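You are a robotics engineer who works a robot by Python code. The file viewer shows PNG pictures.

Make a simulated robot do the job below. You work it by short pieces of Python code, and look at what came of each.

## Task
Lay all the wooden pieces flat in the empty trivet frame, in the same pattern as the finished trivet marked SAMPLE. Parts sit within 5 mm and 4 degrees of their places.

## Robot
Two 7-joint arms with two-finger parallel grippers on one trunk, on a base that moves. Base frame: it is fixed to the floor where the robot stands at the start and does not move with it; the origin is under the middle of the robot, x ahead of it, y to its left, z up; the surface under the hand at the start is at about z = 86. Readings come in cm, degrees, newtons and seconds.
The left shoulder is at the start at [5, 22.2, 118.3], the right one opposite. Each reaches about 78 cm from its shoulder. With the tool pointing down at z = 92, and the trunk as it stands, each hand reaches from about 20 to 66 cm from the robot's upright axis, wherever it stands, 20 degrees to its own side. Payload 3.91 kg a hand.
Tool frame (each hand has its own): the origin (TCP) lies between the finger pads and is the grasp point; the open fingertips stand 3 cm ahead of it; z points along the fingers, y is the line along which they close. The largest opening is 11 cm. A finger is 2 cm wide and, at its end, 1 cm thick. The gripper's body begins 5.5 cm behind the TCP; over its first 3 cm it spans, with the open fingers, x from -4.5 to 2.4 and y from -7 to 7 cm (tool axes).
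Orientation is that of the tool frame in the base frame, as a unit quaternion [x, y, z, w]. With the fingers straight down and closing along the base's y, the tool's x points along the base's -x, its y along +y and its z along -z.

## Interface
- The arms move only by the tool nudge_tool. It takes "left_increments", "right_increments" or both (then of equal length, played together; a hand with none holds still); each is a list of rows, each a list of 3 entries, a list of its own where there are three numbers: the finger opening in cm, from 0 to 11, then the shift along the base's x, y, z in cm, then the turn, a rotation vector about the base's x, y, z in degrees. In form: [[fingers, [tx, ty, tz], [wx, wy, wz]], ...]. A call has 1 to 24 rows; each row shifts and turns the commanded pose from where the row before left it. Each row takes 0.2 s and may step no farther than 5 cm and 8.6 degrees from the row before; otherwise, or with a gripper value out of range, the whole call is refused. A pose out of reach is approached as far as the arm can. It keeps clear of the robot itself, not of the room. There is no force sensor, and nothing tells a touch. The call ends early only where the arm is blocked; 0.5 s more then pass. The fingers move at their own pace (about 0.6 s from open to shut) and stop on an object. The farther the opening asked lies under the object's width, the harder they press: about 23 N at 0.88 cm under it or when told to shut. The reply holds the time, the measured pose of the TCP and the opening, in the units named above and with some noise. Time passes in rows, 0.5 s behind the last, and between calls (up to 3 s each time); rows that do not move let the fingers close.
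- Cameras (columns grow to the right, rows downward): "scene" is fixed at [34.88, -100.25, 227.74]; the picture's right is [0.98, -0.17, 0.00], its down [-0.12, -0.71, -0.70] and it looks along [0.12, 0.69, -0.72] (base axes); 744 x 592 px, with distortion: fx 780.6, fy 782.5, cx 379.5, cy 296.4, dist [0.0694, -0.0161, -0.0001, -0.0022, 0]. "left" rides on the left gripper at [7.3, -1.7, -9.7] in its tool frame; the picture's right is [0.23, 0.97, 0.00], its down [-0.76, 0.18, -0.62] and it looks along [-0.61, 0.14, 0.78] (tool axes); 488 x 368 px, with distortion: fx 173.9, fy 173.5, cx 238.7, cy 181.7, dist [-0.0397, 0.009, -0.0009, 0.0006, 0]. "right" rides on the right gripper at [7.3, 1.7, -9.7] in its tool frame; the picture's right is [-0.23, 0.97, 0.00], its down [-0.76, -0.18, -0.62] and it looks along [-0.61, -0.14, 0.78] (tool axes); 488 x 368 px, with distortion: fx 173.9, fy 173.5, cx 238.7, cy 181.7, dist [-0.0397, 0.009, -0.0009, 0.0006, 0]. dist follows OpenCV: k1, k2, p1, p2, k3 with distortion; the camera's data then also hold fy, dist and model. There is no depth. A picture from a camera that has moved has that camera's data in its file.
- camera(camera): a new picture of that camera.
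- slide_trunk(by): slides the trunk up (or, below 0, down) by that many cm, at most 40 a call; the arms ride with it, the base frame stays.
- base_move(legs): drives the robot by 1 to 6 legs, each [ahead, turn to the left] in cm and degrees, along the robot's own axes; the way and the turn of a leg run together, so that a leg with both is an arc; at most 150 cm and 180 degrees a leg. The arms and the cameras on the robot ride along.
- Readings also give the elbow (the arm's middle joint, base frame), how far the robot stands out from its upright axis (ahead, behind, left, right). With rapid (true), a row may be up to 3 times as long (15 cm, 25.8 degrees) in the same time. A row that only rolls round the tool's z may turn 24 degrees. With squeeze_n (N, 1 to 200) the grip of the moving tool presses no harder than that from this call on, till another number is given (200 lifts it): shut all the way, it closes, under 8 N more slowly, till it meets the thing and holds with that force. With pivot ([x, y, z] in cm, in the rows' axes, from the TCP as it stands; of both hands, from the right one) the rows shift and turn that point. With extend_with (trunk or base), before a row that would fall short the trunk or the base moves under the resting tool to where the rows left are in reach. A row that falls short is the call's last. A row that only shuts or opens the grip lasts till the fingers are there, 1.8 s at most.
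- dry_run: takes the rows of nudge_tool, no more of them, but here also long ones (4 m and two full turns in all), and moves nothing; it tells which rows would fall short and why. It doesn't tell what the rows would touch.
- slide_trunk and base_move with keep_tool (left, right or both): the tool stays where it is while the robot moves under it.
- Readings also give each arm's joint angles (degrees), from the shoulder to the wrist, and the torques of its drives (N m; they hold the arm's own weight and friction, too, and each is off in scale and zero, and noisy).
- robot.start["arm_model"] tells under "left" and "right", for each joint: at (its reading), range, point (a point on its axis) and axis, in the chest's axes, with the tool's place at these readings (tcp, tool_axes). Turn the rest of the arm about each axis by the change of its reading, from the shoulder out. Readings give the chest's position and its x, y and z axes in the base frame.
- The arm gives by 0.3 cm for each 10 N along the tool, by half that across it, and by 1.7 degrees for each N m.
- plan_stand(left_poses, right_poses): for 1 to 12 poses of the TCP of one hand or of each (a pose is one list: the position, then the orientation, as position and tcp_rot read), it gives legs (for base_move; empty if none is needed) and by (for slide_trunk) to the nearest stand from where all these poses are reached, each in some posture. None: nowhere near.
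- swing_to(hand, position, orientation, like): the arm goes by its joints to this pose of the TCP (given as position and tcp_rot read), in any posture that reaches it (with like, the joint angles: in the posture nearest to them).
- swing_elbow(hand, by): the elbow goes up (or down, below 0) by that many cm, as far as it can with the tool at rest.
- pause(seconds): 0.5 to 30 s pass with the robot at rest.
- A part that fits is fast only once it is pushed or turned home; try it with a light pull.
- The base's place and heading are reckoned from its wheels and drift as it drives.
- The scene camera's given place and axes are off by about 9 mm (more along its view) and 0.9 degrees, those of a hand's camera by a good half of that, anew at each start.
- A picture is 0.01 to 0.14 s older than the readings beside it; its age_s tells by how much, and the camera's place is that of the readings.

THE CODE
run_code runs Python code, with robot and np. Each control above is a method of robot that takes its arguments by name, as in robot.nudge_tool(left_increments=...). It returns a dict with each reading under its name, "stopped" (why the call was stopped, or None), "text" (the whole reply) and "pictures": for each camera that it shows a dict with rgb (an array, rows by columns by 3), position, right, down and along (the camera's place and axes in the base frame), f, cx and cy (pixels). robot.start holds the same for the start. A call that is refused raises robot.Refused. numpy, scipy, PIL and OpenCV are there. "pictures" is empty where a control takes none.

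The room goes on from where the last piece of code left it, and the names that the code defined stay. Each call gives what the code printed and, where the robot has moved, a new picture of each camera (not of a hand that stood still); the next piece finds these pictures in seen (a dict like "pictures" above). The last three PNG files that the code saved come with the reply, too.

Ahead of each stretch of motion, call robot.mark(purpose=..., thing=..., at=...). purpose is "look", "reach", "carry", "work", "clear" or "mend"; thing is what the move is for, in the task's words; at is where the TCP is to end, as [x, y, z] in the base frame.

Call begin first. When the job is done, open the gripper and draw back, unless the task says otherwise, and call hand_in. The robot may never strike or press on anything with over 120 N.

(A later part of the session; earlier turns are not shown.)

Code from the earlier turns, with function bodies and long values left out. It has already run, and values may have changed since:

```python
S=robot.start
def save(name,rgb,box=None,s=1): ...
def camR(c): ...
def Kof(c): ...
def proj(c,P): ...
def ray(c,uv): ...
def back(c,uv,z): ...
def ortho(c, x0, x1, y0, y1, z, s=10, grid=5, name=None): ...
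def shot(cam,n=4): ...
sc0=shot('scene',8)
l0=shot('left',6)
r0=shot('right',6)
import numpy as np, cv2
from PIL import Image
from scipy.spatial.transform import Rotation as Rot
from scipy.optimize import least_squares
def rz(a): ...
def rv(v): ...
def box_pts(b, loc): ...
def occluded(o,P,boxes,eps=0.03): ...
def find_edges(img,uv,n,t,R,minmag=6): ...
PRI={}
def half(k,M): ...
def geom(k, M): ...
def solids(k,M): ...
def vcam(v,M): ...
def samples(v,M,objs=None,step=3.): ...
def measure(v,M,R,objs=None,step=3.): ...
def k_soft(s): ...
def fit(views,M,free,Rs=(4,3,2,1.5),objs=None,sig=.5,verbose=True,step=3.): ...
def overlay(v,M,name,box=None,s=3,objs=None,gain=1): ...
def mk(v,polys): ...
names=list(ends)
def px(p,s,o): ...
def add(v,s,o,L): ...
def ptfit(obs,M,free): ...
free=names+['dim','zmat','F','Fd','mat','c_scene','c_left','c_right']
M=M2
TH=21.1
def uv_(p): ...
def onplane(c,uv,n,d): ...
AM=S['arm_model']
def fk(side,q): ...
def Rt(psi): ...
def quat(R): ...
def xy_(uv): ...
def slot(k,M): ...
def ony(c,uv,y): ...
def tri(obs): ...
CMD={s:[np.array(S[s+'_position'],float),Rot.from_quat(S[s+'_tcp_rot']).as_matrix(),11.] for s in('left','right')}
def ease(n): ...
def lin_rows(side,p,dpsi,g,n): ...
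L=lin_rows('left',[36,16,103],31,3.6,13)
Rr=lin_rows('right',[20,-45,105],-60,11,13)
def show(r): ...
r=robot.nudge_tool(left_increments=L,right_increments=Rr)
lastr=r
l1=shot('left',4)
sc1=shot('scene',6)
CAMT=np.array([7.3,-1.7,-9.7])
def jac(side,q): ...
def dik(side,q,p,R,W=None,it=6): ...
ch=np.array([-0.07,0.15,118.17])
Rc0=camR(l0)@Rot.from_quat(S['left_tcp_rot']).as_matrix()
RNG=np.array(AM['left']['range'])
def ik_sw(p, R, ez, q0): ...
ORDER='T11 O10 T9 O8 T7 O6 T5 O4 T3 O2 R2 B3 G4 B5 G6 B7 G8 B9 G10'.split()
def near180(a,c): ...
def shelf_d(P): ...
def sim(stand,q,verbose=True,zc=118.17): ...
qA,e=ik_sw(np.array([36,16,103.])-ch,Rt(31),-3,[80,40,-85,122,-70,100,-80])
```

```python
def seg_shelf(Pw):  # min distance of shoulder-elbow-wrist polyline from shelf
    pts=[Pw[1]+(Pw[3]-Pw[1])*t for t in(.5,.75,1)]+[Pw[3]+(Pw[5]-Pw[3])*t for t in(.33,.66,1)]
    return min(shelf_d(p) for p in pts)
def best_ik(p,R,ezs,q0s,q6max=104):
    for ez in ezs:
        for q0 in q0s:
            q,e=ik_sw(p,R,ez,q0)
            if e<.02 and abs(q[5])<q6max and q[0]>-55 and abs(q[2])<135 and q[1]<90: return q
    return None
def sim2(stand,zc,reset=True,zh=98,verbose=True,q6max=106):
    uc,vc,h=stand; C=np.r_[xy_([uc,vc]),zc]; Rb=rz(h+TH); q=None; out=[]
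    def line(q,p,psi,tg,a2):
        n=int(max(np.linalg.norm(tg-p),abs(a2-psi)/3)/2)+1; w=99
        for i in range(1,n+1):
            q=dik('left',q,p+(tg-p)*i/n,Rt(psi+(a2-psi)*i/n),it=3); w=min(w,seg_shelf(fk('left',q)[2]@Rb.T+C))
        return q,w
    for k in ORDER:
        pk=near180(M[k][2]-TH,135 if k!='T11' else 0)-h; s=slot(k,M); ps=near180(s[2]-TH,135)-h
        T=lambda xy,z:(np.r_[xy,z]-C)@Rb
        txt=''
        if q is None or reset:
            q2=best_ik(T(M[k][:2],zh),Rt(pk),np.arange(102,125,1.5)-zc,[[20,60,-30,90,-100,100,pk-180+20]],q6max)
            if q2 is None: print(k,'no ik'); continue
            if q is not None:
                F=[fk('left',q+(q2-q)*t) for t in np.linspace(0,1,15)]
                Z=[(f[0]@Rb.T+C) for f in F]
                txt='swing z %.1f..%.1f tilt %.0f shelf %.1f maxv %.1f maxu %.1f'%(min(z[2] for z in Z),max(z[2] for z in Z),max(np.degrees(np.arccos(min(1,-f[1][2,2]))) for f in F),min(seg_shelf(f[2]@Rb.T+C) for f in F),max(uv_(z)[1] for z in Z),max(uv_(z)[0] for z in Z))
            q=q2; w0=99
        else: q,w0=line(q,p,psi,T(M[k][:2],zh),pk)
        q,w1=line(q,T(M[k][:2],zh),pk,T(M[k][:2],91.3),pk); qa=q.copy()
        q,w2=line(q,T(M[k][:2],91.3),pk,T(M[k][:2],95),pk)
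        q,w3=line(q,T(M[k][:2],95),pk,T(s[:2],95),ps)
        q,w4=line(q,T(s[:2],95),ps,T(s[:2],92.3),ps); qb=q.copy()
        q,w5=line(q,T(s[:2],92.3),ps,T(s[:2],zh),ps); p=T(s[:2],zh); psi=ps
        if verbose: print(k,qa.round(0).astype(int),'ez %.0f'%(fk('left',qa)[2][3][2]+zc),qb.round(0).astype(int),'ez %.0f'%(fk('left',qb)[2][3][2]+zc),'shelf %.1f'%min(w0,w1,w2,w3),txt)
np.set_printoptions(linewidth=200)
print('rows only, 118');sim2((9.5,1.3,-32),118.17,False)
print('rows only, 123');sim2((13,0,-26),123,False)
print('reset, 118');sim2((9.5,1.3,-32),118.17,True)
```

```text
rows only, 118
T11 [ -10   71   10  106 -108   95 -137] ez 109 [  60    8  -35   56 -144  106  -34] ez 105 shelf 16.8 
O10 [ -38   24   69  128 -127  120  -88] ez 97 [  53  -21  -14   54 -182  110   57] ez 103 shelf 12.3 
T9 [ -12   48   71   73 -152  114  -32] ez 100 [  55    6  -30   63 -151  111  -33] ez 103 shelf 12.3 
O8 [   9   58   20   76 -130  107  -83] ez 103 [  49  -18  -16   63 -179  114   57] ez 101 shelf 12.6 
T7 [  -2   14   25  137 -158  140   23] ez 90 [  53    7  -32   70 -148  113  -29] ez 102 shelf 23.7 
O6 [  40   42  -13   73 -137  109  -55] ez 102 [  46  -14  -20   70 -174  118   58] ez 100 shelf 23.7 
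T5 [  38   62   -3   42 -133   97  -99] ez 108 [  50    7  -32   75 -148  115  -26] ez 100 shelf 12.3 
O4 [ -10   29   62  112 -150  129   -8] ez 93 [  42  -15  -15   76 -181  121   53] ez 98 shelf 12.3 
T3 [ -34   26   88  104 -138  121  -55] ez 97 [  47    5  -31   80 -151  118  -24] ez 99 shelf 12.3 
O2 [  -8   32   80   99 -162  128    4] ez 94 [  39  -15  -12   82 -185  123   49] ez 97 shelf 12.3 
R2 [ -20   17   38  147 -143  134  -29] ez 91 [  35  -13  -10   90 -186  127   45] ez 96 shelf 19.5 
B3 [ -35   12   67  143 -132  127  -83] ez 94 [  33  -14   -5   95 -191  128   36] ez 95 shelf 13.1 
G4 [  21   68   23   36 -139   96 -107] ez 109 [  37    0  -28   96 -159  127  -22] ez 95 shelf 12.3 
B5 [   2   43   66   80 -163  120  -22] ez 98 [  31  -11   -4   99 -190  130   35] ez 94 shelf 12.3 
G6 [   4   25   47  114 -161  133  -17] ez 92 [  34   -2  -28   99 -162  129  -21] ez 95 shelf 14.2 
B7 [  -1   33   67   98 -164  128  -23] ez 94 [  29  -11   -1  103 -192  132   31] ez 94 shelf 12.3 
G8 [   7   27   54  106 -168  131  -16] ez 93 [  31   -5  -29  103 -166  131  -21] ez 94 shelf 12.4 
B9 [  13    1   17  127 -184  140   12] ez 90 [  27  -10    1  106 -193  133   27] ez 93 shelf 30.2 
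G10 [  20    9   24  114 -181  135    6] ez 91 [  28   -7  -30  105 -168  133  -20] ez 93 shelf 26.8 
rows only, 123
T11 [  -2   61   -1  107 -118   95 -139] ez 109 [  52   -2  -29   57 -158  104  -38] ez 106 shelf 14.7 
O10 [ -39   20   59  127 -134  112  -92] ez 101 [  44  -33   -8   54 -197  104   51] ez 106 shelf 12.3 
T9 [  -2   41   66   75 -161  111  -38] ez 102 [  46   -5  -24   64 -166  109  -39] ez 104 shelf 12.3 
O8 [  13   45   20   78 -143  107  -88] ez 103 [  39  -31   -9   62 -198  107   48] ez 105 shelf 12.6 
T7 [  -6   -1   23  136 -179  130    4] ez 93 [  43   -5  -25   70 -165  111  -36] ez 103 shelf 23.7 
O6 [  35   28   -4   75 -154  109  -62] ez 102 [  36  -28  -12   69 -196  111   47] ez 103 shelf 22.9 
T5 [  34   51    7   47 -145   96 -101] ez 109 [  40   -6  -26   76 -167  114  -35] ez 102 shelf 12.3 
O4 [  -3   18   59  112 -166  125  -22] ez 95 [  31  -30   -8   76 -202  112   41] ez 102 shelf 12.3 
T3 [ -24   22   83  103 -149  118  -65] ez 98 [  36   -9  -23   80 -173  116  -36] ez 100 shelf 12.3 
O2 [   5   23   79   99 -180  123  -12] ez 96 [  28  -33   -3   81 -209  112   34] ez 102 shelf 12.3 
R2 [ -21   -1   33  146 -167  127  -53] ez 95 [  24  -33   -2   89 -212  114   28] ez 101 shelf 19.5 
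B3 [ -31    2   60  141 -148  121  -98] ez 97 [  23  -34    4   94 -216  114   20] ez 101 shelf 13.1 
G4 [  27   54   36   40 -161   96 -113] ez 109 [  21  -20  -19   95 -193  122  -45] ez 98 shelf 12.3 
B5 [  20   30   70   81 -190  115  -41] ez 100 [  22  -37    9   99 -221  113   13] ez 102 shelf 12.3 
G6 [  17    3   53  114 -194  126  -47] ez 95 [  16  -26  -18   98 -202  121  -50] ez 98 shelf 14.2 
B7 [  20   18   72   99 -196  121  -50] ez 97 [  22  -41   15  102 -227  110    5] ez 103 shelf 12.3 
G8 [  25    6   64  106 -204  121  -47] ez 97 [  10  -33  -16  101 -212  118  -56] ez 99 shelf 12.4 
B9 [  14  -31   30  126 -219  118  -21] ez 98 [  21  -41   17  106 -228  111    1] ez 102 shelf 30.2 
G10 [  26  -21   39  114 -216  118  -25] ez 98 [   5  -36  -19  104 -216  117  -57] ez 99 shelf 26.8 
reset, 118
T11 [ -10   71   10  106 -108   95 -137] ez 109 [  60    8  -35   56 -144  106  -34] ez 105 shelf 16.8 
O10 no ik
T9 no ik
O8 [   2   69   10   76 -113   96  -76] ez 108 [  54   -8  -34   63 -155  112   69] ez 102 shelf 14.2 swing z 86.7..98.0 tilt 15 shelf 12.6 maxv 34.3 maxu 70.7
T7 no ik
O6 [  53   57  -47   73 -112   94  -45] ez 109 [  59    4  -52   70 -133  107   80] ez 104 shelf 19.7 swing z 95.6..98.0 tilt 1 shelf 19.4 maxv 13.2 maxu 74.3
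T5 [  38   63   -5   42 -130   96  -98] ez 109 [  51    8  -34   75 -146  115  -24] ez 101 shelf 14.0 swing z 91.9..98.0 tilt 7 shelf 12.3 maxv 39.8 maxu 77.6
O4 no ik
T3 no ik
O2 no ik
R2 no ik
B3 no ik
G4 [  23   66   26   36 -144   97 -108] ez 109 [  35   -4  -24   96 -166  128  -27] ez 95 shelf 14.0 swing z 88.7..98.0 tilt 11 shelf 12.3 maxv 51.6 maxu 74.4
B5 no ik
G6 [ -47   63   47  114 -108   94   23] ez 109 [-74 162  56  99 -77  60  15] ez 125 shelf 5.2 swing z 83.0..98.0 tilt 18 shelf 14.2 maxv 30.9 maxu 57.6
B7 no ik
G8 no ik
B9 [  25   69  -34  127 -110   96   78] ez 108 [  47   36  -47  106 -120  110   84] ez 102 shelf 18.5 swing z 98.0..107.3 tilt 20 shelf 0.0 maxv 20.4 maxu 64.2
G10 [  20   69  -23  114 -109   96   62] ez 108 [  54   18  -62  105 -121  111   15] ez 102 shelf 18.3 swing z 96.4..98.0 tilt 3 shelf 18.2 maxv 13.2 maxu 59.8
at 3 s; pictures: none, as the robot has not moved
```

```python
qA,e=ik_sw(np.array([36,16,103.])-ch,Rt(31),1.5,[90,45,-85,122,-88,95,-80]); print(qA.round(1),e)
sim((9.5,1.3,-32),qA)
q0=np.array(lastr['left_joint angles'])
for t in np.linspace(0,1,11):
    f=fk('left',q0+(qA-q0)*t); print((f[0]+ch).round(1),'tilt %.0f'%np.degrees(np.arccos(min(1,-f[1][2,2]))),'elbow',uv_(f[2][3]+ch).round(1),(f[2][3]+ch)[2].round(1),'shelf %.1f'%seg_shelf(f[2]+ch),'back9 %.1f'%seg_shelf(f[2]+ch-[9,0,0]))
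```

```text
[ 93.6  47.9 -86.1 121.9 -84.5  94.3 -74.7] 1.3808168281843127e-10
T11 pick [  81.   91.  -96.  106.  -94.   76. -133.] elbow [43. 42.] 118.0 shelf 11.1 
T11 put  [ 82.  19. -91.  55. -94.  83. -22.] elbow [54.  9.] 114.0 shelf 11.3 
O10 pick [  86.  139. -106.  128.  -99.   73.  -68.] elbow [19. 47.] 119.0 shelf 10.6 
O10 put  [ 82.   1. -92.  54. -95.  83.  85.] elbow [50.  1.] 114.0 shelf 10.6 
T9 pick [  89.  115. -105.   74.  -85.   75.  -11.] elbow [31. 47.] 118.0 shelf 10.6 
T9 put  [ 82.  21. -92.  63. -94.  83. -16.] elbow [54. 10.] 114.0 shelf 10.6 
O8 pick [ 81.  89. -95.  76. -87.  76. -72.] elbow [43. 41.] 118.0 shelf 11.2 
O8 put  [ 82.   7. -92.  62. -96.  84.  88.] elbow [51.  3.] 114.0 shelf 11.2 
T7 pick [  78.   95.  -98.  137. -104.   76.   76.] elbow [41. 43.] 118.0 shelf 11.0 
T7 put  [ 82.  23. -92.  69. -95.  83. -11.] elbow [54. 11.] 114.0 shelf 11.2 
O6 pick [ 81.  62. -91.  73. -91.  80. -42.] elbow [52. 31.] 116.0 shelf 13.2 
O6 put  [ 82.  12. -92.  69. -96.  84.  90.] elbow [52.  5.] 114.0 shelf 13.4 
T5 pick [ 77.  76. -92.  42. -82.  78. -93.] elbow [48. 37.] 116.0 shelf 11.5 
T5 put  [ 82.  24. -92.  75. -95.  83.  -6.] elbow [54. 12.] 114.0 shelf 11.5 
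O4 pick [  85.  122. -103.  112.  -94.   73.   26.] elbow [27. 47.] 119.0 shelf 10.6 
O4 put  [ 82.  16. -93.  76. -96.  83.  92.] elbow [53.  8.] 114.0 shelf 10.6 
T3 pick [  89.  146. -105.  104.  -93.   75.  -33.] elbow [15. 45.] 118.0 shelf 10.6 LIM
T3 put  [ 82.  25. -92.  80. -97.  83.  -2.] elbow [55. 12.] 114.0 shelf 10.4 
O2 pick [  87.  131. -104.   99.  -91.   74.   42.] elbow [23. 47.] 119.0 shelf 10.3 
O2 put  [ 81.  21. -92.  82. -98.  84.  94.] elbow [54. 10.] 114.0 shelf 10.3 
R2 pick [  78.  113. -104.  148. -109.   73.   14.] elbow [32. 47.] 120.0 shelf 10.0 LIM
R2 put  [ 81.  27. -92.  89. -98.  84.  95.] elbow [55. 13.] 114.0 shelf 10.4 
B3 pick [  83.  143. -110.  143. -106.   71.  -53.] elbow [17. 46.] 120.0 shelf 10.4 LIM
B3 put  [ 80.  33. -91.  94. -98.  84.  93.] elbow [55. 16.] 114.0 shelf 10.3 
G4 pick [  75.   85.  -97.   36.  -72.   76. -102.] elbow [45. 40.] 117.0 shelf 10.8 
G4 put  [ 81.  27. -93.  95. -99.  84.  11.] elbow [55. 13.] 114.0 shelf 10.8 
B5 pick [  85.  112. -103.   80.  -85.   73.    8.] elbow [32. 47.] 119.0 shelf 10.3 
B5 put  [ 80.  38. -92.  98. -99.  84.  93.] elbow [55. 19.] 114.0 shelf 10.3 
G6 pick [ 80. 107. -98. 114. -94.  73.  27.] elbow [35. 46.] 119.0 shelf 10.2 
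G6 put  [ 81.  26. -93.  99. -99.  84.  16.] elbow [55. 13.] 114.0 shelf 10.3 
B7 pick [  84.  119. -102.   98.  -90.   73.   15.] elbow [29. 47.] 119.0 shelf 10.2 
B7 put  [ 80.  42. -91. 102. -99.  84.  93.] elbow [55. 21.] 114.0 shelf 10.2 
G8 pick [ 81. 110. -99. 106. -92.  73.  30.] elbow [34. 46.] 119.0 shelf 10.2 
G8 put  [  80.   25.  -93.  102. -100.   85.   20.] elbow [54. 12.] 113.0 shelf 10.2 
B9 pick [  76.   77.  -92.  127. -102.   80.   83.] elbow [48. 37.] 116.0 shelf 12.0 
B9 put  [  79.   46.  -90.  106. -100.   84.   92.] elbow [55. 23.] 114.0 shelf 12.3 
G10 pick [ 77.  80. -91. 114. -98.  78.  66.] elbow [47. 38.] 117.0 shelf 11.8 
G10 put  [  80.   24.  -93.  105. -101.   86.   24.] elbow [54. 11.] 113.0 shelf 12.0 
[ 36.   15.9 102.8] tilt 0 elbow [36.4 28. ] 133.8 shelf 9.0 back9 9.2
[ 37.7  24.6 105.7] tilt 6 elbow [32.3 33.9] 135.0 shelf 4.2 back9 11.3
[ 37.   31.4 107.2] tilt 7 elbow [28.3 39.1] 133.7 shelf 5.9 back9 10.6
[ 35.4  35.5 107. ] tilt 7 elbow [25.3 43.2] 130.4 shelf 4.1 back9 8.3
[ 34.1  36.6 105.3] tilt 10 elbow [23.8 45.7] 125.8 shelf 6.4 back9 8.5
[ 33.8  35.1 103.2] tilt 14 elbow [24.2 46.5] 120.8 shelf 9.2 back9 10.4
[ 34.4  31.4 101.6] tilt 19 elbow [26.4 45.5] 116.6 shelf 12.1 back9 12.4
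[ 35.1  26.7 101. ] tilt 21 elbow [29.9 43.1] 114.0 shelf 13.9 back9 14.5
[ 35.6  21.9 101.3] tilt 19 elbow [33.9 39.5] 113.6 shelf 15.2 back9 15.5
[ 35.8  18.1 102. ] tilt 12 elbow [37.6 35.2] 115.6 shelf 13.9 back9 15.0
[ 36.  16. 103.] tilt 0 elbow [40.1 30.7] 119.7 shelf 11.5 back9 10.7
at 3 s; pictures: none, as the robot has not moved
```

```python
def drive(st,legs,n=10):
    u,v,h=st; path=[(u,v,h)]
    for d,a in legs:
        for i in range(n):
            hm=np.radians(h+a/n/2); u+=d/n*np.cos(hm); v+=d/n*np.sin(hm); h+=a/n; path.append((u,v,h))
    return path
def W(st,P,zc=118.17): return np.asarray(P)@rz(st[2]+TH).T+np.r_[xy_(st[:2]),zc]
st0=(*uv_(np.array([-0.07,0.15])),0.1-TH)
legA=[[-10,-12]]; pa=drive(st0,legA); st1=pa[-1]; print(st1,[round(seg_shelf(W(s,fk('left',q0)[2])),1) for s in pa])
for tg in([36,16,103],[36,24,102],[38,26,101],[34,26,101]):
    qA,e=ik_sw(np.array(tg)-ch,Rt(27),.5,[90,45,-85,122,-88,95,-80])
    F=[fk('left',q0+(qA-q0)*t) for t in np.linspace(0,1,31)]; a,b=F[0][0],F[-1][0]
    def ds(p): t=np.clip((p-a)@(b-a)/((b-a)@(b-a)),0,1); return np.linalg.norm(p-a-t*(b-a))
    print(tg,qA.round(0),'dev %.1f'%max(ds(f[0]) for f in F),'zmin %.1f'%min(f[0][2]+ch[2] for f in F),'shelf %.1f'%min(seg_shelf(W(st1,f[2])) for f in F),'elbow v %.1f'%max(uv_(W(st1,f[2][3]))[1] for f in F))
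goal=np.array([9.3,1.0,-27])
s=least_squares(lambda x:np.array(drive(st1,[[0,x[0]],[x[1],x[2]]])[-1])-goal,[30,18,-20]); print(s.x,s.fun)
qA,e=ik_sw(np.array([36,24,102])-ch,Rt(27),.5,[90,45,-85,122,-88,95,-80])
pb=drive(st1,[[0,s.x[0]],[s.x[1],s.x[2]]])
for st in pb[::2]:
    Pw=W(st,fk('left',qA)[2]); print(np.round(st,1),'elbow',uv_(Pw[3]).round(1),'wrist',uv_(Pw[5]).round(1),'shelf %.1f'%seg_shelf(Pw),'knee %.1f'%uv_(W(st,[[16,15,0],[16,-15,0]]))[:,0].max())
```

```text
(np.float64(-8.9052589827666), np.float64(4.696837573328512), -32.99999999999999) [np.float64(9.0), np.float64(9.4), np.float64(9.8), np.float64(10.1), np.float64(10.5), np.float64(10.9), np.float64(11.3), np.float64(11.7), np.float64(12.1), np.float64(12.5), np.float64(12.9)]
[36, 16, 103] [ 91.  48. -83. 122. -86.  96. -78.] dev 20.9 zmin 100.9 shelf 6.9 elbow v 45.0
[36, 24, 102] [ 91.  63. -85. 124. -86.  94. -92.] dev 15.2 zmin 100.7 shelf 7.4 elbow v 45.5
[38, 26, 101] [ 92.  64. -88. 119. -88.  93. -98.] dev 15.2 zmin 99.8 shelf 7.1 elbow v 45.5
[34, 26, 101] [ 92.  69. -88. 128. -87.  92. -94.] dev 13.6 zmin 100.3 shelf 7.9 elbow v 45.8
[ 37.043  18.804 -31.043] [-0.  0. -0.]
[ -8.9   4.7 -33. ] elbow [34.1 33.8] wrist [34.3  5.1] shelf 11.1 knee 12.7
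[ -8.9   4.7 -25.6] elbow [30.  39.1] wrist [33.9 10.6] shelf 11.8 knee 12.0
[ -8.9   4.7 -18.2] elbow [25.2 43.9] wrist [32.8 16.1] shelf 12.6 knee 11.0
[ -8.9   4.7 -10.8] elbow [19.9 47.9] wrist [31.  21.4] shelf 13.8 knee 9.6
[-8.9  4.7 -3.4] elbow [14.1 51.3] wrist [28.5 26.4] shelf 14.9 knee 7.9
[-8.9  4.7  4. ] elbow [ 7.9 53.9] wrist [25.4 31. ] shelf 14.2 knee 8.1
[-5.1  4.8 -2.2] elbow [16.9 51.8] wrist [31.8 27.2] shelf 12.5 knee 11.4
[-1.4  4.4 -8.4] elbow [25.6 48.8] wrist [37.8 22.8] shelf 10.7 knee 16.6
[  2.3   3.7 -14.6] elbow [33.9 44.9] wrist [43.2 17.7] shelf 9.9 knee 21.5
[  5.9   2.5 -20.8] elbow [41.8 40.1] wrist [48. 12.] shelf 10.6 knee 26.1
[  9.3   1.  -27. ] elbow [49.1 34.5] wrist [52.3  5.9] shelf 10.9 knee 30.4
at 3 s; pictures: none, as the robot has not moved
```

```python
st1=drive(st0,[[-12,0]])[-1]
tg=[36,24,102]
qA,e=ik_sw(np.array(tg)-ch,Rt(27),.5,[90,45,-85,122,-88,95,-80])
F=[fk('left',q0+(qA-q0)*t) for t in np.linspace(0,1,31)]
dmin=min(seg_shelf(W(st1,f[2])) for f in F); vmax=max(uv_(W(st1,f[2][3]))[1] for f in F); print(dmin,vmax)
assert dmin>10 and vmax<53
robot.mark(purpose='reach',thing='longest light wooden piece (room for the elbow under the wall shelf)',at=[24,24,102])
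r=robot.base_move(legs=[[-12,0]]); show(r); print(r['robot x, y, heading'],r['chest position'])
assert r['stopped'] is None
bx,by,bh=r['robot x, y, heading']
pt=rz(bh)@np.array([35.9,23.9,102])+[bx,by,0]
r=robot.swing_to(hand='left',position=[float(x) for x in pt],orientation=[float(x) for x in quat(Rt(27+bh))],like=[float(x) for x in qA]); print(r['text'])
lastr=r
```

```text
9.416554932902027 51.089503068309995
Traceback (most recent call last):
  File "code18", line 7, in <module>
    assert dmin>10 and vmax<53
           ^^^^^^^^^^^^^^^^^^^
AssertionError
at 3 s; pictures: none, as the robot has not moved
```

```python
st1=drive(st0,[[-13,0]])[-1]
print(min(seg_shelf(W(st1,f[2])) for f in F))
robot.mark(purpose='reach',thing='longest light wooden piece (room for the elbow under the wall shelf)',at=[23,24,102])
r=robot.base_move(legs=[[-13,0]]); show(r); print(r['robot x, y, heading'],r['chest position'])
assert r['stopped'] is None
bx,by,bh=r['robot x, y, heading']
pt=rz(bh)@np.array([35.9,23.9,102])+[bx,by,0]
r=robot.swing_to(hand='left',position=[float(x) for x in pt],orientation=[float(x) for x in quat(Rt(27+bh))],like=[float(x) for x in qA]); print(r['text'],pt,qA)
lastr=r
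```

```text
9.54856877479715
stop None | t 4.4 | p [22.55, 15.73, 103.1] w 3.62 | elbow uvz [24.1 32.5] 133.86 | q [-47.4, 142.7, 48.2, 122.0, -66.4, 63.9, -82.2] | chest z 118.25
[-13.12, 0.19, 0.1] [-13.55, 0.09, 118.25]
clock: 9.2
left_position: [22.77, 24.12, 102.05]
left_tcp_rot: [-0.235, 0.972, 0.0, -0.001]
left_width: 3.62
left_joint angles: [88.8, 63.6, -82.5, 123.5, -86.8, 95.6, -92.9]
left_joint torques: [9.44, 0.75, 4.96, -0.5, 0.01, 0.13, -0.04]
left_elbow: [6.53, 48.02, 118.2]
right_position: [6.62, -45.26, 105.25]
right_tcp_rot: [0.501, 0.865, -0.001, -0.001]
right_width: 10.99
right_joint angles: [90.1, 119.9, -76.1, 130.8, -80.8, 100.7, -108.2]
right_joint torques: [0.28, -0.09, 5.14, -0.23, -0.02, 0.31, 0.02]
right_elbow: [-21.82, -49.18, 118.46]
trunk travel left (down, up): [-42.5, 5.8]
robot x, y, heading: [-13.1, 0.19, 0.1]
stands out: [40.8, 29.3, 54.3, 54.9]
chest position: [-13.19, -0.07, 118.28]
chest axes: [[1.0, -0.0004, -0.0001], [0.0004, 1.0, 0.0001], [0.0001, -0.0001, 1.0]] [ 22.738  24.153 102.   ] [ 91.247  63.152 -85.447 123.554 -86.388  94.399 -92.435]
at 9 s; pictures: scene, right, left
```

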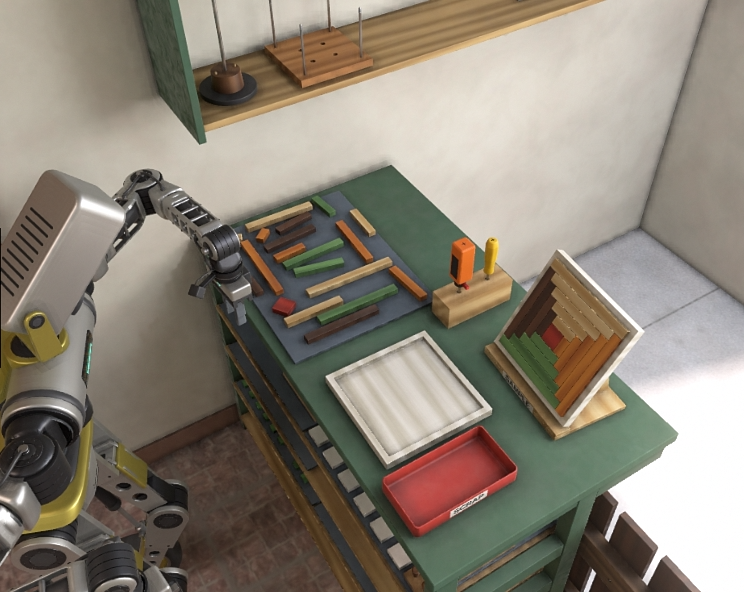

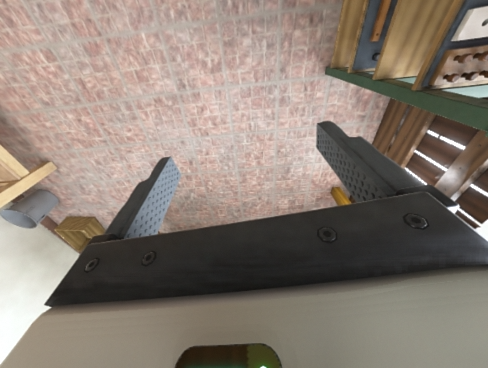

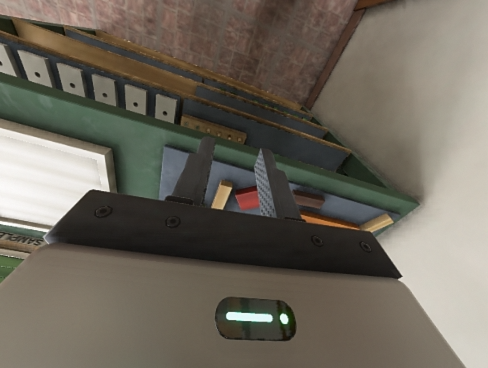

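```python
sc2=shot('scene',8)
st=(*uv_(np.array([-13.15,0.08])),0.1-TH)
s=least_squares(lambda x:np.array(drive(st,[[4,x[0]],[x[1],0],[4,x[2]]])[-1])-goal,[13,14,-19]); print(s.x)
legs=[[4,float(s.x[0])],[float(s.x[1]),0],[4,float(s.x[2])]]
Pq=fk('left',lastr['left_joint angles'])[2]
pb=drive(st,legs); print(min(seg_shelf(W(a,Pq)) for a in pb),max(uv_(W(a,Pq[3]))[1] for a in pb))
robot.mark(purpose='reach',thing='longest light wooden piece',at=[float(x) for x in W(goal,[36,24,102-118.17])])
r=robot.base_move(legs=legs); print(r['text']); lastr=r
l2=shot('left',4); sc3=shot('scene',4)
print(uv_(np.array(r['chest position'])),r['robot x, y, heading'][2]-TH)
```

```text
[ 14.071  13.963 -20.071]
10.204968395647342 49.07377725404963
clock: 14.7
left_position: [39.41, 31.65, 102.03]
left_tcp_rot: [-0.282, 0.959, -0.001, 0.0]
left_width: 3.62
left_joint angles: [88.7, 63.7, -82.4, 123.6, -86.8, 95.6, -92.8]
left_joint torques: [9.63, 0.65, 4.83, -0.08, -0.01, 0.05, -0.1]
left_elbow: [21.26, 54.05, 118.25]
right_position: [30.03, -38.99, 105.27]
right_tcp_rot: [0.458, 0.889, -0.001, -0.001]
right_width: 10.99
right_joint angles: [90.1, 119.9, -76.1, 130.7, -80.8, 100.7, -108.2]
right_joint torques: [0.2, -0.03, 5.23, -0.27, 0.03, 0.17, 0.09]
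right_elbow: [2.72, -45.67, 118.7]
trunk travel left (down, up): [-42.4, 5.9]
robot x, y, heading: [5.76, 3.95, 5.7]
stands out: [40.8, 29.3, 54.3, 54.9]
chest position: [5.93, 4.1, 118.22]
chest axes: [[0.9953, 0.0971, 0.0], [-0.0971, 0.9953, 0.0], [0.0, 0.0, 1.0]]
stopped in leg 3: the robot was blocked (the scanner: something stands in the base's way); the commanded pose is now the measured one
[7.008 1.69 ] -15.400000000000002
at 15 s; pictures: scene, right, left
```

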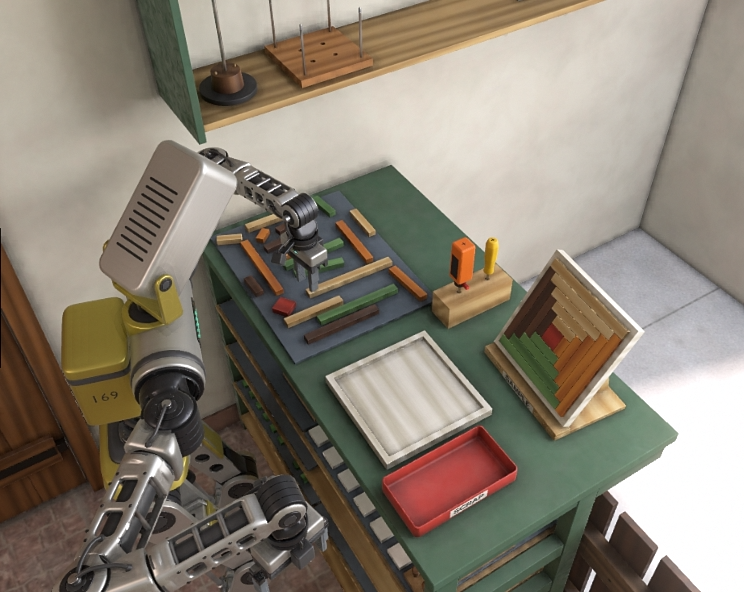

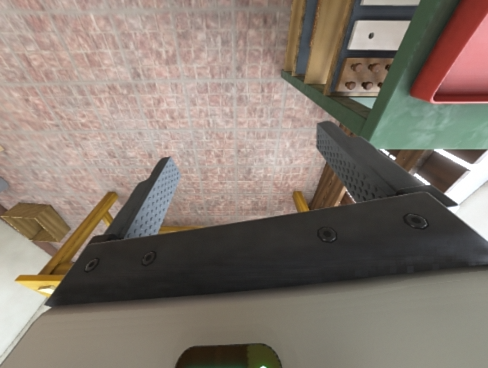

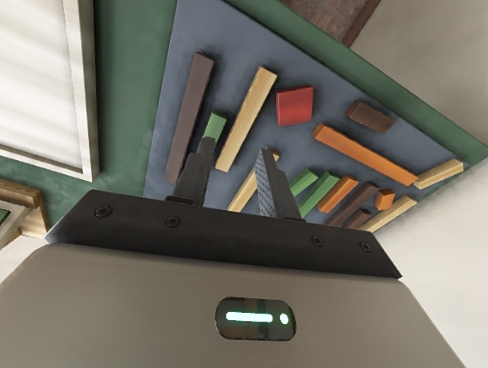

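```python
stn=(*uv_(np.array([5.85,4.03])),5.65-TH)
def pz(k,psi,z=91.5,put=False):
    xy=slot(k,M)[:2] if put else M[k][:2]
    return [float(x) for x in (*xy,z,*quat(Rt(psi+TH)))]
def probe(nm,poses):
    r=robot.plan_stand(left_poses=poses); lg=r.get('legs')
    e=drive(stn,lg)[-1] if lg is not None else None
    print(nm,r['text'].replace('\n',' '),'->',None if e is None else (np.round(e,1),'shoulder',uv_(W(e,[5,22.2,0])).round(1)))
probe('T5',[pz('T5',90)]); probe('G4',[pz('G4',98)]); probe('O6',[pz('O6',96)])
probe('T11put',[pz('T11',90,92.5,True)]); probe('O10put',[pz('O10',180,92.5,True)])
probe('T5+T11put',[pz('T5',90),pz('T11',90,92.5,True)])
probe('T5+G4+T11put+O10put',[pz('T5',90),pz('G4',98),pz('T11',90,92.5,True),pz('O10',180,92.5,True)])
probe('T9+T11put+O10put',[pz('T9',180),pz('T11',90,92.5,True),pz('O10',180,92.5,True)])
for u in(80,84,88,92): probe('far%d'%u,[[float(x) for x in(*xy_([u,20]),91.5,*quat(Rt(90+TH)))]])
save('a.png',sc2['rgb'],(20,400,330,592),4)
```

```text
T5 legs: [[0.0, -63.4], [-16.77, 0.0], [0.0, 33.4]] by: -10.0 -> (array([  3.7,  18.1, -45.4]), 'shoulder', array([23. , 30.1]))
G4 legs: [[0.0, -63.4], [-16.77, 0.0], [0.0, 33.4]] by: -10.0 -> (array([  3.7,  18.1, -45.4]), 'shoulder', array([23. , 30.1]))
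O6 legs: [[0.0, -90.0], [7.5, 0.0], [0.0, 60.0]] by: -10.0 -> (array([  4.9,  -5.6, -45.4]), 'shoulder', array([24.2,  6.4]))
T11put legs: [[0.0, -90.0], [15.0, 0.0], [0.0, 60.0]] by: 0.0 -> (array([  2.9, -12.8, -45.4]), 'shoulder', array([22.2, -0.8]))
O10put legs: [[0.0, -90.0], [7.5, 0.0], [0.0, 60.0]] by: 0.0 -> (array([  4.9,  -5.6, -45.4]), 'shoulder', array([24.2,  6.4]))
T5+T11put legs: [[0.0, -63.4], [-16.77, 0.0], [0.0, 3.4]] by: -10.0 -> (array([  3.7,  18.1, -75.4]), 'shoulder', array([26.4, 18.8]))
T5+G4+T11put+O10put legs: [[0.0, -63.4], [-16.77, 0.0], [0.0, 3.4]] by: -10.0 -> (array([  3.7,  18.1, -75.4]), 'shoulder', array([26.4, 18.8]))
T9+T11put+O10put legs: [[0.0, -45.0], [-10.61, 0.0], [0.0, -15.0]] by: -10.0 -> (array([  1.7,  10.9, -75.4]), 'shoulder', array([24.4, 11.6]))
far80 legs: [[0.0, 19.7], [111.5, 0.0], [0.0, -4.7]] by: 0.0 -> (array([118.1,   9.9,  -0.5]), 'shoulder', array([123.3,  32.1]))
far84 legs: [[0.0, 19.7], [111.5, 0.0], [0.0, -19.7]] by: 0.0 -> (array([118.1,   9.9, -15.4]), 'shoulder', array([128.8,  30. ]))
far88 legs: [[0.0, 19.7], [111.5, 0.0], [0.0, -19.7]] by: 0.0 -> (array([118.1,   9.9, -15.4]), 'shoulder', array([128.8,  30. ]))
far92 legs: [[0.0, 19.7], [111.5, 0.0], [0.0, -19.7]] by: 0.0 -> (array([118.1,   9.9, -15.4]), 'shoulder', array([128.8,  30. ]))
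at 15 s; pictures: scene, a.png
```

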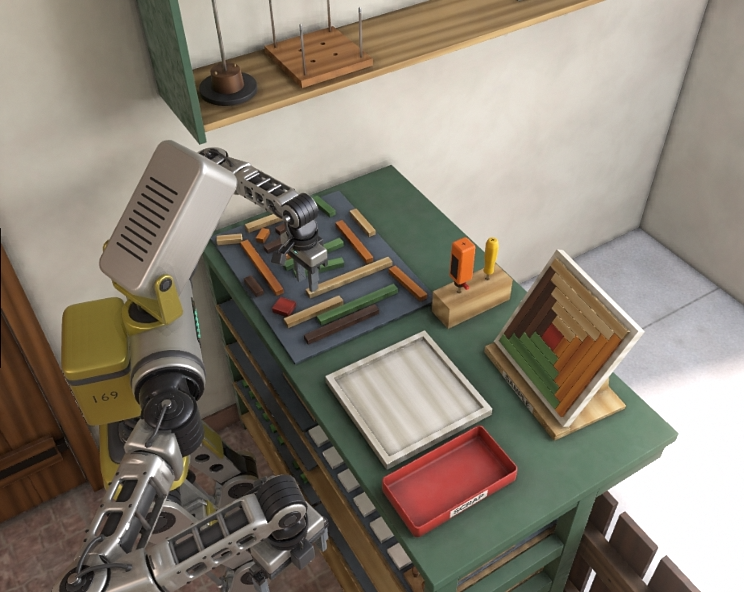

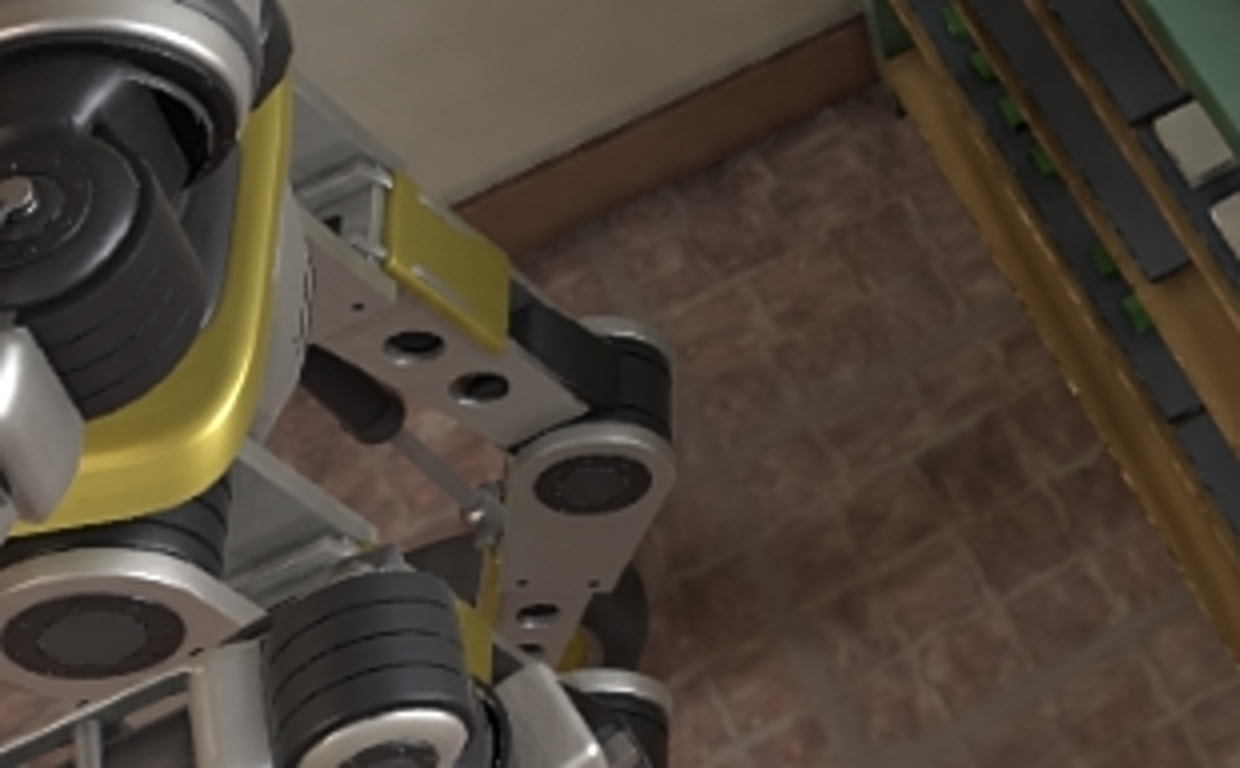

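```python
RC=np.array([[0.228,0.9737,0.0],[-0.761,0.178,-0.624],[-0.6076,0.1423,0.7814]]); U,_,Vt=np.linalg.svd(RC); RC=U@Vt
# nominal: camera looks from CAMT at a point on the tool axis
def toolcam(M):
    v=dict(l0); v.update(position=CAMT.copy(),right=RC[0],down=RC[1],along=RC[2]); v.pop('key',None); v.pop('odo',None); return vcam(v,M)
tc=toolcam(M)
def crop(v,box,s,gain=1,pts=None):
    im=np.array(Image.fromarray(np.clip(255*(v['f32']/255)**(1/gain),0,255).astype(np.uint8)).crop(box).resize((int((box[2]-box[0])*s),int((box[3]-box[1])*s)),Image.BICUBIC))
    if pts is not None:
        for p in (np.asarray(pts)+.5-box[:2])*s-.5: cv2.circle(im,(int(round(p[0])),int(round(p[1]))),2,(255,0,0),-1)
    return im
def tips(w): return np.array([[x,s*(w/2+t),3] for s in(-1,1) for x in(-1,1) for t in(0,1)])
a=np.hstack([crop(l0,(125,115,185,205),10,1.6,proj(tc,tips(11))),crop(l0,(280,145,340,235),10,1.6,proj(tc,tips(11)))]); Image.fromarray(a).save('a.png')
Image.fromarray(crop(l1,(170,125,305,225),9,1.6,proj(tc,tips(3.6)))).save('b.png')
Image.fromarray(crop(l2,(170,125,305,225),9,1.6,proj(tc,tips(3.6)))).save('c.png')
for v in(l0,l1,l2): print(v['position'],camR(v))
```

```text
[ 18.7   29.01 122.47] [[-0.229  0.973 -0.001]
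 [ 0.76   0.18   0.624]
 [ 0.608  0.142 -0.781]]
[ 30.42  10.54 112.58] [[-0.693  0.721 -0.002]
 [ 0.561  0.542  0.626]
 [ 0.452  0.433 -0.78 ]]
[ 34.12  26.27 111.81] [[-0.718  0.696 -0.001]
 [ 0.546  0.563  0.621]
 [ 0.433  0.445 -0.784]]
at 15 s; pictures: a.png, b.png, c.png
```

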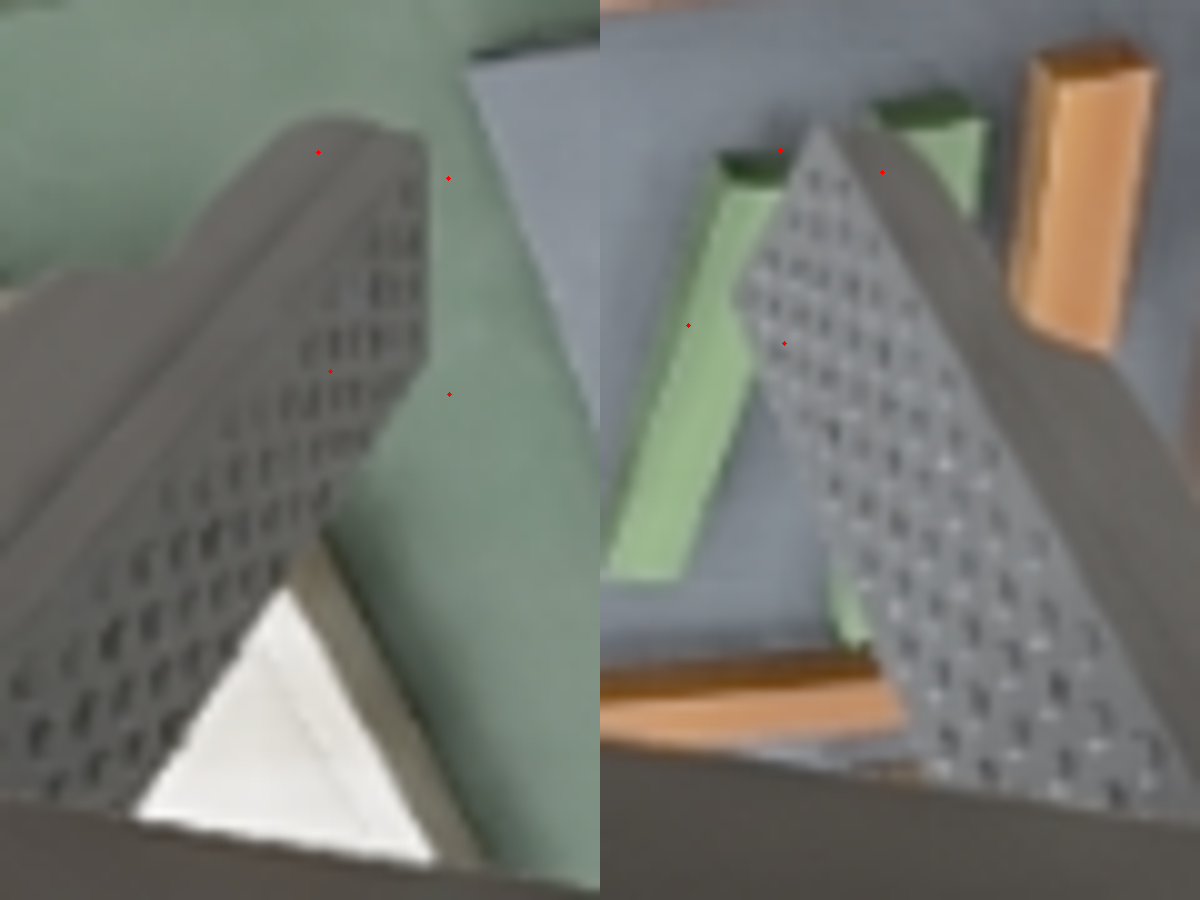

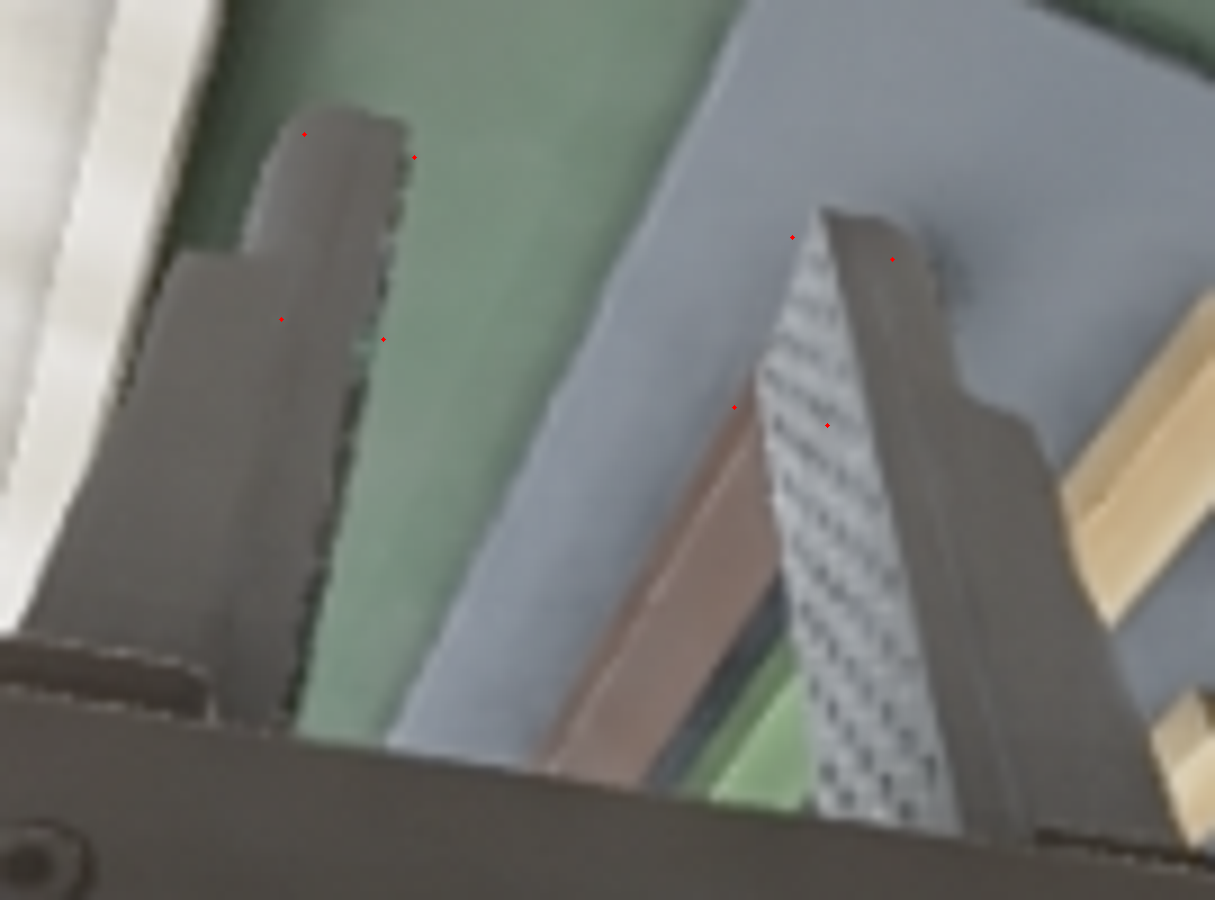

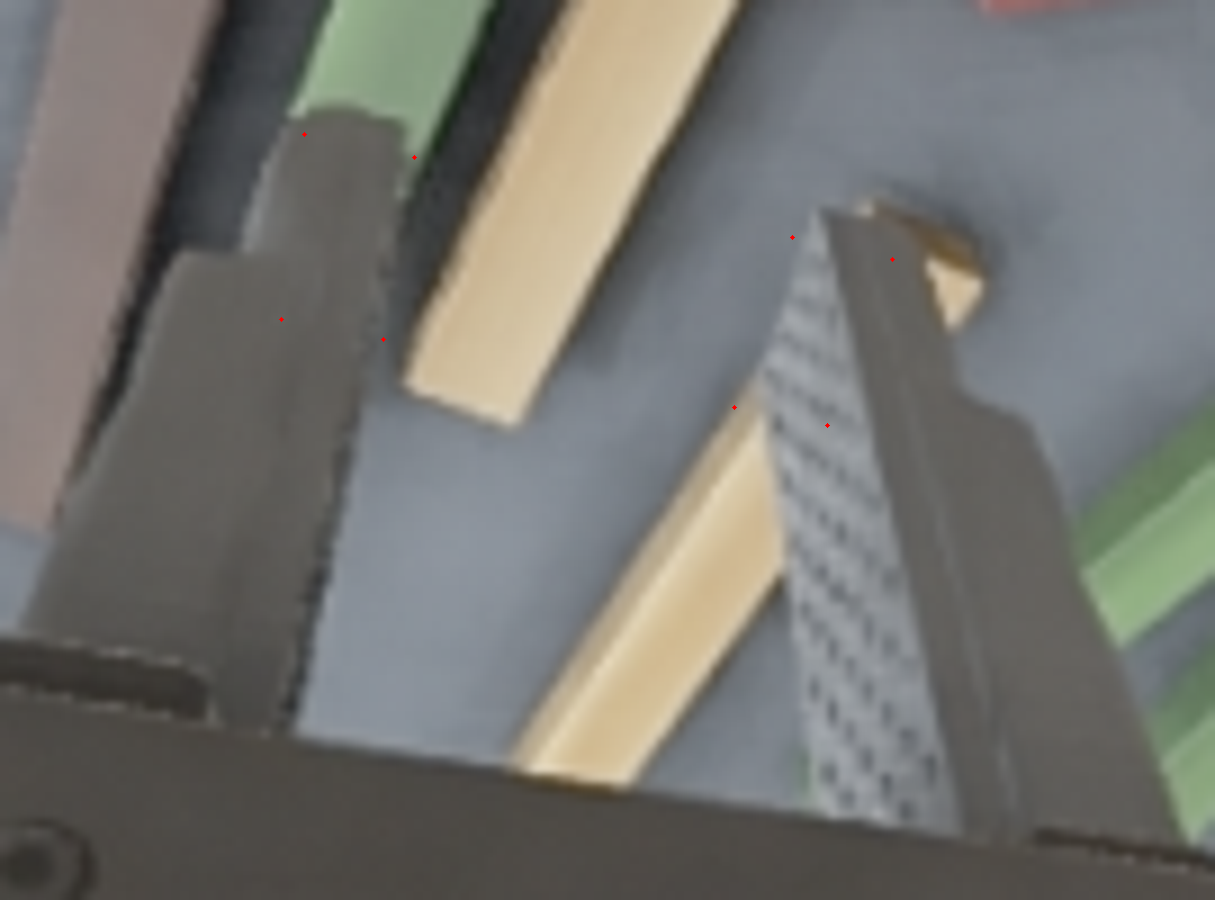

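```python
FP=[(11,-1,1,px((428,135),10,(125,115))),(11,-1,-1,px((429,358),10,(125,115))),(11,1,1,px((221,121),10,(280,145))),(11,1,-1,px((132,295),10,(280,145))),
(3.6,-1,1,px((409,120),9,(170,125))),(3.6,1,1,px((821,206),9,(170,125))),(3.6,1,-1,px((757,375),9,(170,125)))]
FLn=[(3.6,1,1,px((960,835),9,(170,125))),(3.6,1,-1,px((817,812),9,(170,125))),(11,1,1,px((595,790),10,(280,145))),(11,1,-1,px((335,780),10,(280,145))),(11,-1,-1,px((135,815),10,(125,115)))]
def fres(x):
    m=dict(M); m['c_left']=x[:6]; c=toolcam(m); r=[]
    for w,s,sx,p in FP: r+=list((proj(c,np.array([[sx*x[6],s*(w/2+x[7]),3]]))[0]-p)/.4)
    for w,s,sx,p in FLn:
        q=proj(c,np.array([[sx*x[6],s*(w/2+x[7]),z] for z in np.linspace(-4,3,141)])); i=np.linalg.norm(q-p,axis=1).argmin().clip(1,139); t=q[i+1]-q[i-1]; t/=np.linalg.norm(t)
        r.append(((p-q[i])@[t[1],-t[0]])/.5)
    return np.r_[r,x[:6]/.4,(x[6]-1)/.05,x[7]/.05]
s=least_squares(fres,np.r_[np.zeros(6),1,0],diff_step=None,x_scale=.1,jac='3-point'); print(s.x,s.fun.round(1)); cov=np.linalg.inv(s.jac.T@s.jac); print(np.sqrt(np.diag(cov)))
xf=s.x.copy(); covf=cov[:6,:6]
m=dict(M); m['c_left']=xf[:6]; print(toolcam(m)['position'],toolcam(M)['position'])
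```

```text
[-0.158  0.284  0.265  0.163  0.294  0.066  0.961  0.066] [-0.4  0.2  0.4 -0.9  0.5 -0.6 -0.5  0.   0.6  0.3 -0.7  0.3  0.7  0.9 -0.6  0.1  0.7 -0.6 -0.  -0.4  0.7  0.7  0.4  0.7  0.2 -0.8  1.3]
[0.254 0.201 0.117 0.051 0.069 0.076 0.013 0.023]
[ 7.074 -1.48  -9.832] [  7.592  -1.524 -10.136]
at 15 s; pictures: none, as the robot has not moved
```

```python
import inspect
class Cov:
    def __init__(s,C): s.Li=np.linalg.inv(np.linalg.cholesky(C))
    __array_ufunc__=None
    def __rtruediv__(s,x): return s.Li@x
PRI['c_left']=(xf[:6].copy(),Cov(covf+np.diag([0,0,0,.03,.03,.03])**2))
mfin=dict(M); mfin['c_left']=xf[:6]; TCAM=toolcam(mfin)
def gmask(v,w):
    polys=[[(0,368),(0,288),(40,245),(42,232),(88,187),(250,207),(372,228),(405,277),(488,365),(488,368)]]
    for s in(-1,1):
        for (x0,x1,y0,y1,z0,z1) in[(-1,1,0.03,1.08,0,3.0),(-1.05,1.05,0.03,1.65,-5.5,.6),(-1.6,1.7,0.3,2.2,-7.5,-4.9)]:
            P=np.array([[x,s*(w/2+y),z] for x in(x0,x1) for y in(y0,y1) for z in(z0,z1)])
            polys.append(cv2.convexHull(np.int32(np.round(proj(TCAM,P))))[:,0])
    mk(v,polys)
gmask(l0,11); gmask(l1,3.6); gmask(l2,3.6)
mk(sc2,[[(190,215),(235,220),(248,260),(256,295),(248,325),(190,325)]])
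M['odo1']=np.zeros(3); PRI['odo1']=(np.zeros(3),np.array([1,1,1.5]))
def newkey(v,name,s=(.15,.1)):
    v['key']=name; M[name]=np.zeros(6); PRI[name]=(np.zeros(6),np.array([s[0]]*3+[s[1]]*3))
for v,n in((l0,'l0'),(l1,'l1'),(l2,'l2'),(r0,'r0')): newkey(v,n)
for v in(l1,l2,sc2): v['objs']=names+['F','mat']
l2['odo']='odo1'
M['c_left']=xf[:6].copy()
# first pull the new views in
Mt=fit([sc0,sc2,r0,l0],M,free+['l0','r0'],Rs=(3,2,1.5))
Mt=fit([l1],Mt,['l1'],Rs=(5,3,2,1.5)); Mt=fit([l2],Mt,['l2','odo1'],Rs=(7,5,3,2,1.5))
M3=fit([sc0,sc2,r0,l0,l1,l2],Mt,free+['l0','r0','l1','l2','odo1'],Rs=(2,1.5,1.5))
for k in free+['l0','r0','l1','l2','odo1']: print(k,M3[k],fit.sd[k])
overlay(l1,M3,'a.png',(0,20,488,260),3,gain=1.3);overlay(l2,M3,'b.png',(0,0,488,260),3,gain=1.3);overlay(sc2,M3,'c.png',(200,180,450,380),5)
```

```text
R 3 n 3824 med 0.126
R 2 n 3947 med 0.106
R 1.5 n 4133 med 0.103
R 5 n 846 med 0.141
R 3 n 848 med 0.127
R 2 n 849 med 0.121
R 1.5 n 847 med 0.121
R 7 n 1039 med 0.201
R 5 n 1045 med 0.173
R 3 n 1044 med 0.163
R 2 n 1043 med 0.156
R 1.5 n 1041 med 0.154
R 2 n 6037 med 0.113
R 1.5 n 6016 med 0.111
R 1.5 n 6019 med 0.11
T11 [50.845 43.763 19.929] [0.146 0.137 0.162]
T9 [35.082 71.221 20.501] [0.157 0.231 0.208]
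T7 [40.375 33.339 20.845] [0.109 0.101 0.166]
T5 [ 57.49   64.623 -69.804] [0.191 0.227 0.471]
T3 [21.058 64.11  -2.831] [0.136 0.206 0.547]
O10 [ 28.787  51.701 -69.264] [0.112 0.158 0.153]
O8 [ 53.982  57.326 -70.227] [0.17  0.191 0.232]
O6 [ 65.048  38.965 -63.196] [0.189 0.151 0.325]
O4 [36.474 55.697 25.079] [0.13  0.172 0.436]
O2 [29.999 63.997 62.191] [0.135 0.206 0.792]
B9 [46.644 27.945 20.861] [0.125 0.096 0.165]
B7 [37.174 61.518 25.767] [0.14  0.193 0.291]
B5 [38.751 67.693 30.525] [0.154 0.219 0.426]
B3 [ 26.367  44.939 -65.842] [0.103 0.136 0.408]
G10 [51.48  33.842 20.576] [0.14  0.112 0.168]
G8 [42.674 54.178 23.403] [0.139 0.168 0.256]
G6 [43.486 48.748  8.885] [0.137 0.149 0.274]
G4 [ 47.755  73.581 -60.944] [0.182 0.252 0.669]
R2 [ 33.343  36.183 -34.21 ] [0.098 0.107 0.367]
dim [2.192 0.032 1.479] [0.009 0.008 0.016]
zmat [86.917] [0.15]
F [57.978  4.323 20.978] [0.158 0.12  0.138]
Fd [24.276 26.987 86.256 88.363 88.379] [0.099 0.11  0.154 0.146 0.146]
mat [43.649 49.747 20.725 39.825 51.611] [0.134 0.156 0.14  0.167 0.218]
c_scene [ 0.309 -0.277  0.271 -0.509  0.269  0.285] [0.056 0.101 0.104 0.328 0.205 0.661]
c_left [0.019 0.341 0.234 0.155 0.345 0.01 ] [0.093 0.11  0.098 0.042 0.042 0.076]
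c_right [-0.392 -0.139  0.395 -0.018  0.123  0.939] [0.15  0.161 0.166 0.138 0.137 0.138]
l0 [-0.005  0.032 -0.031  0.064 -0.055 -0.013] [0.103 0.09  0.088 0.084 0.075 0.071]
r0 [-0.072 -0.025  0.073 -0.001  0.009  0.077] [0.138 0.139 0.139 0.096 0.096 0.096]
l1 [-0.025  0.008 -0.037 -0.04   0.035 -0.06 ] [0.095 0.089 0.088 0.081 0.073 0.065]
l2 [ 0.098  0.033  0.028 -0.     0.009 -0.012] [0.095 0.11  0.126 0.099 0.087 0.079]
odo1 [ 0.027 -0.021 -0.177] [0.155 0.164 0.178]
at 15 s; pictures: a.png, b.png, c.png
```

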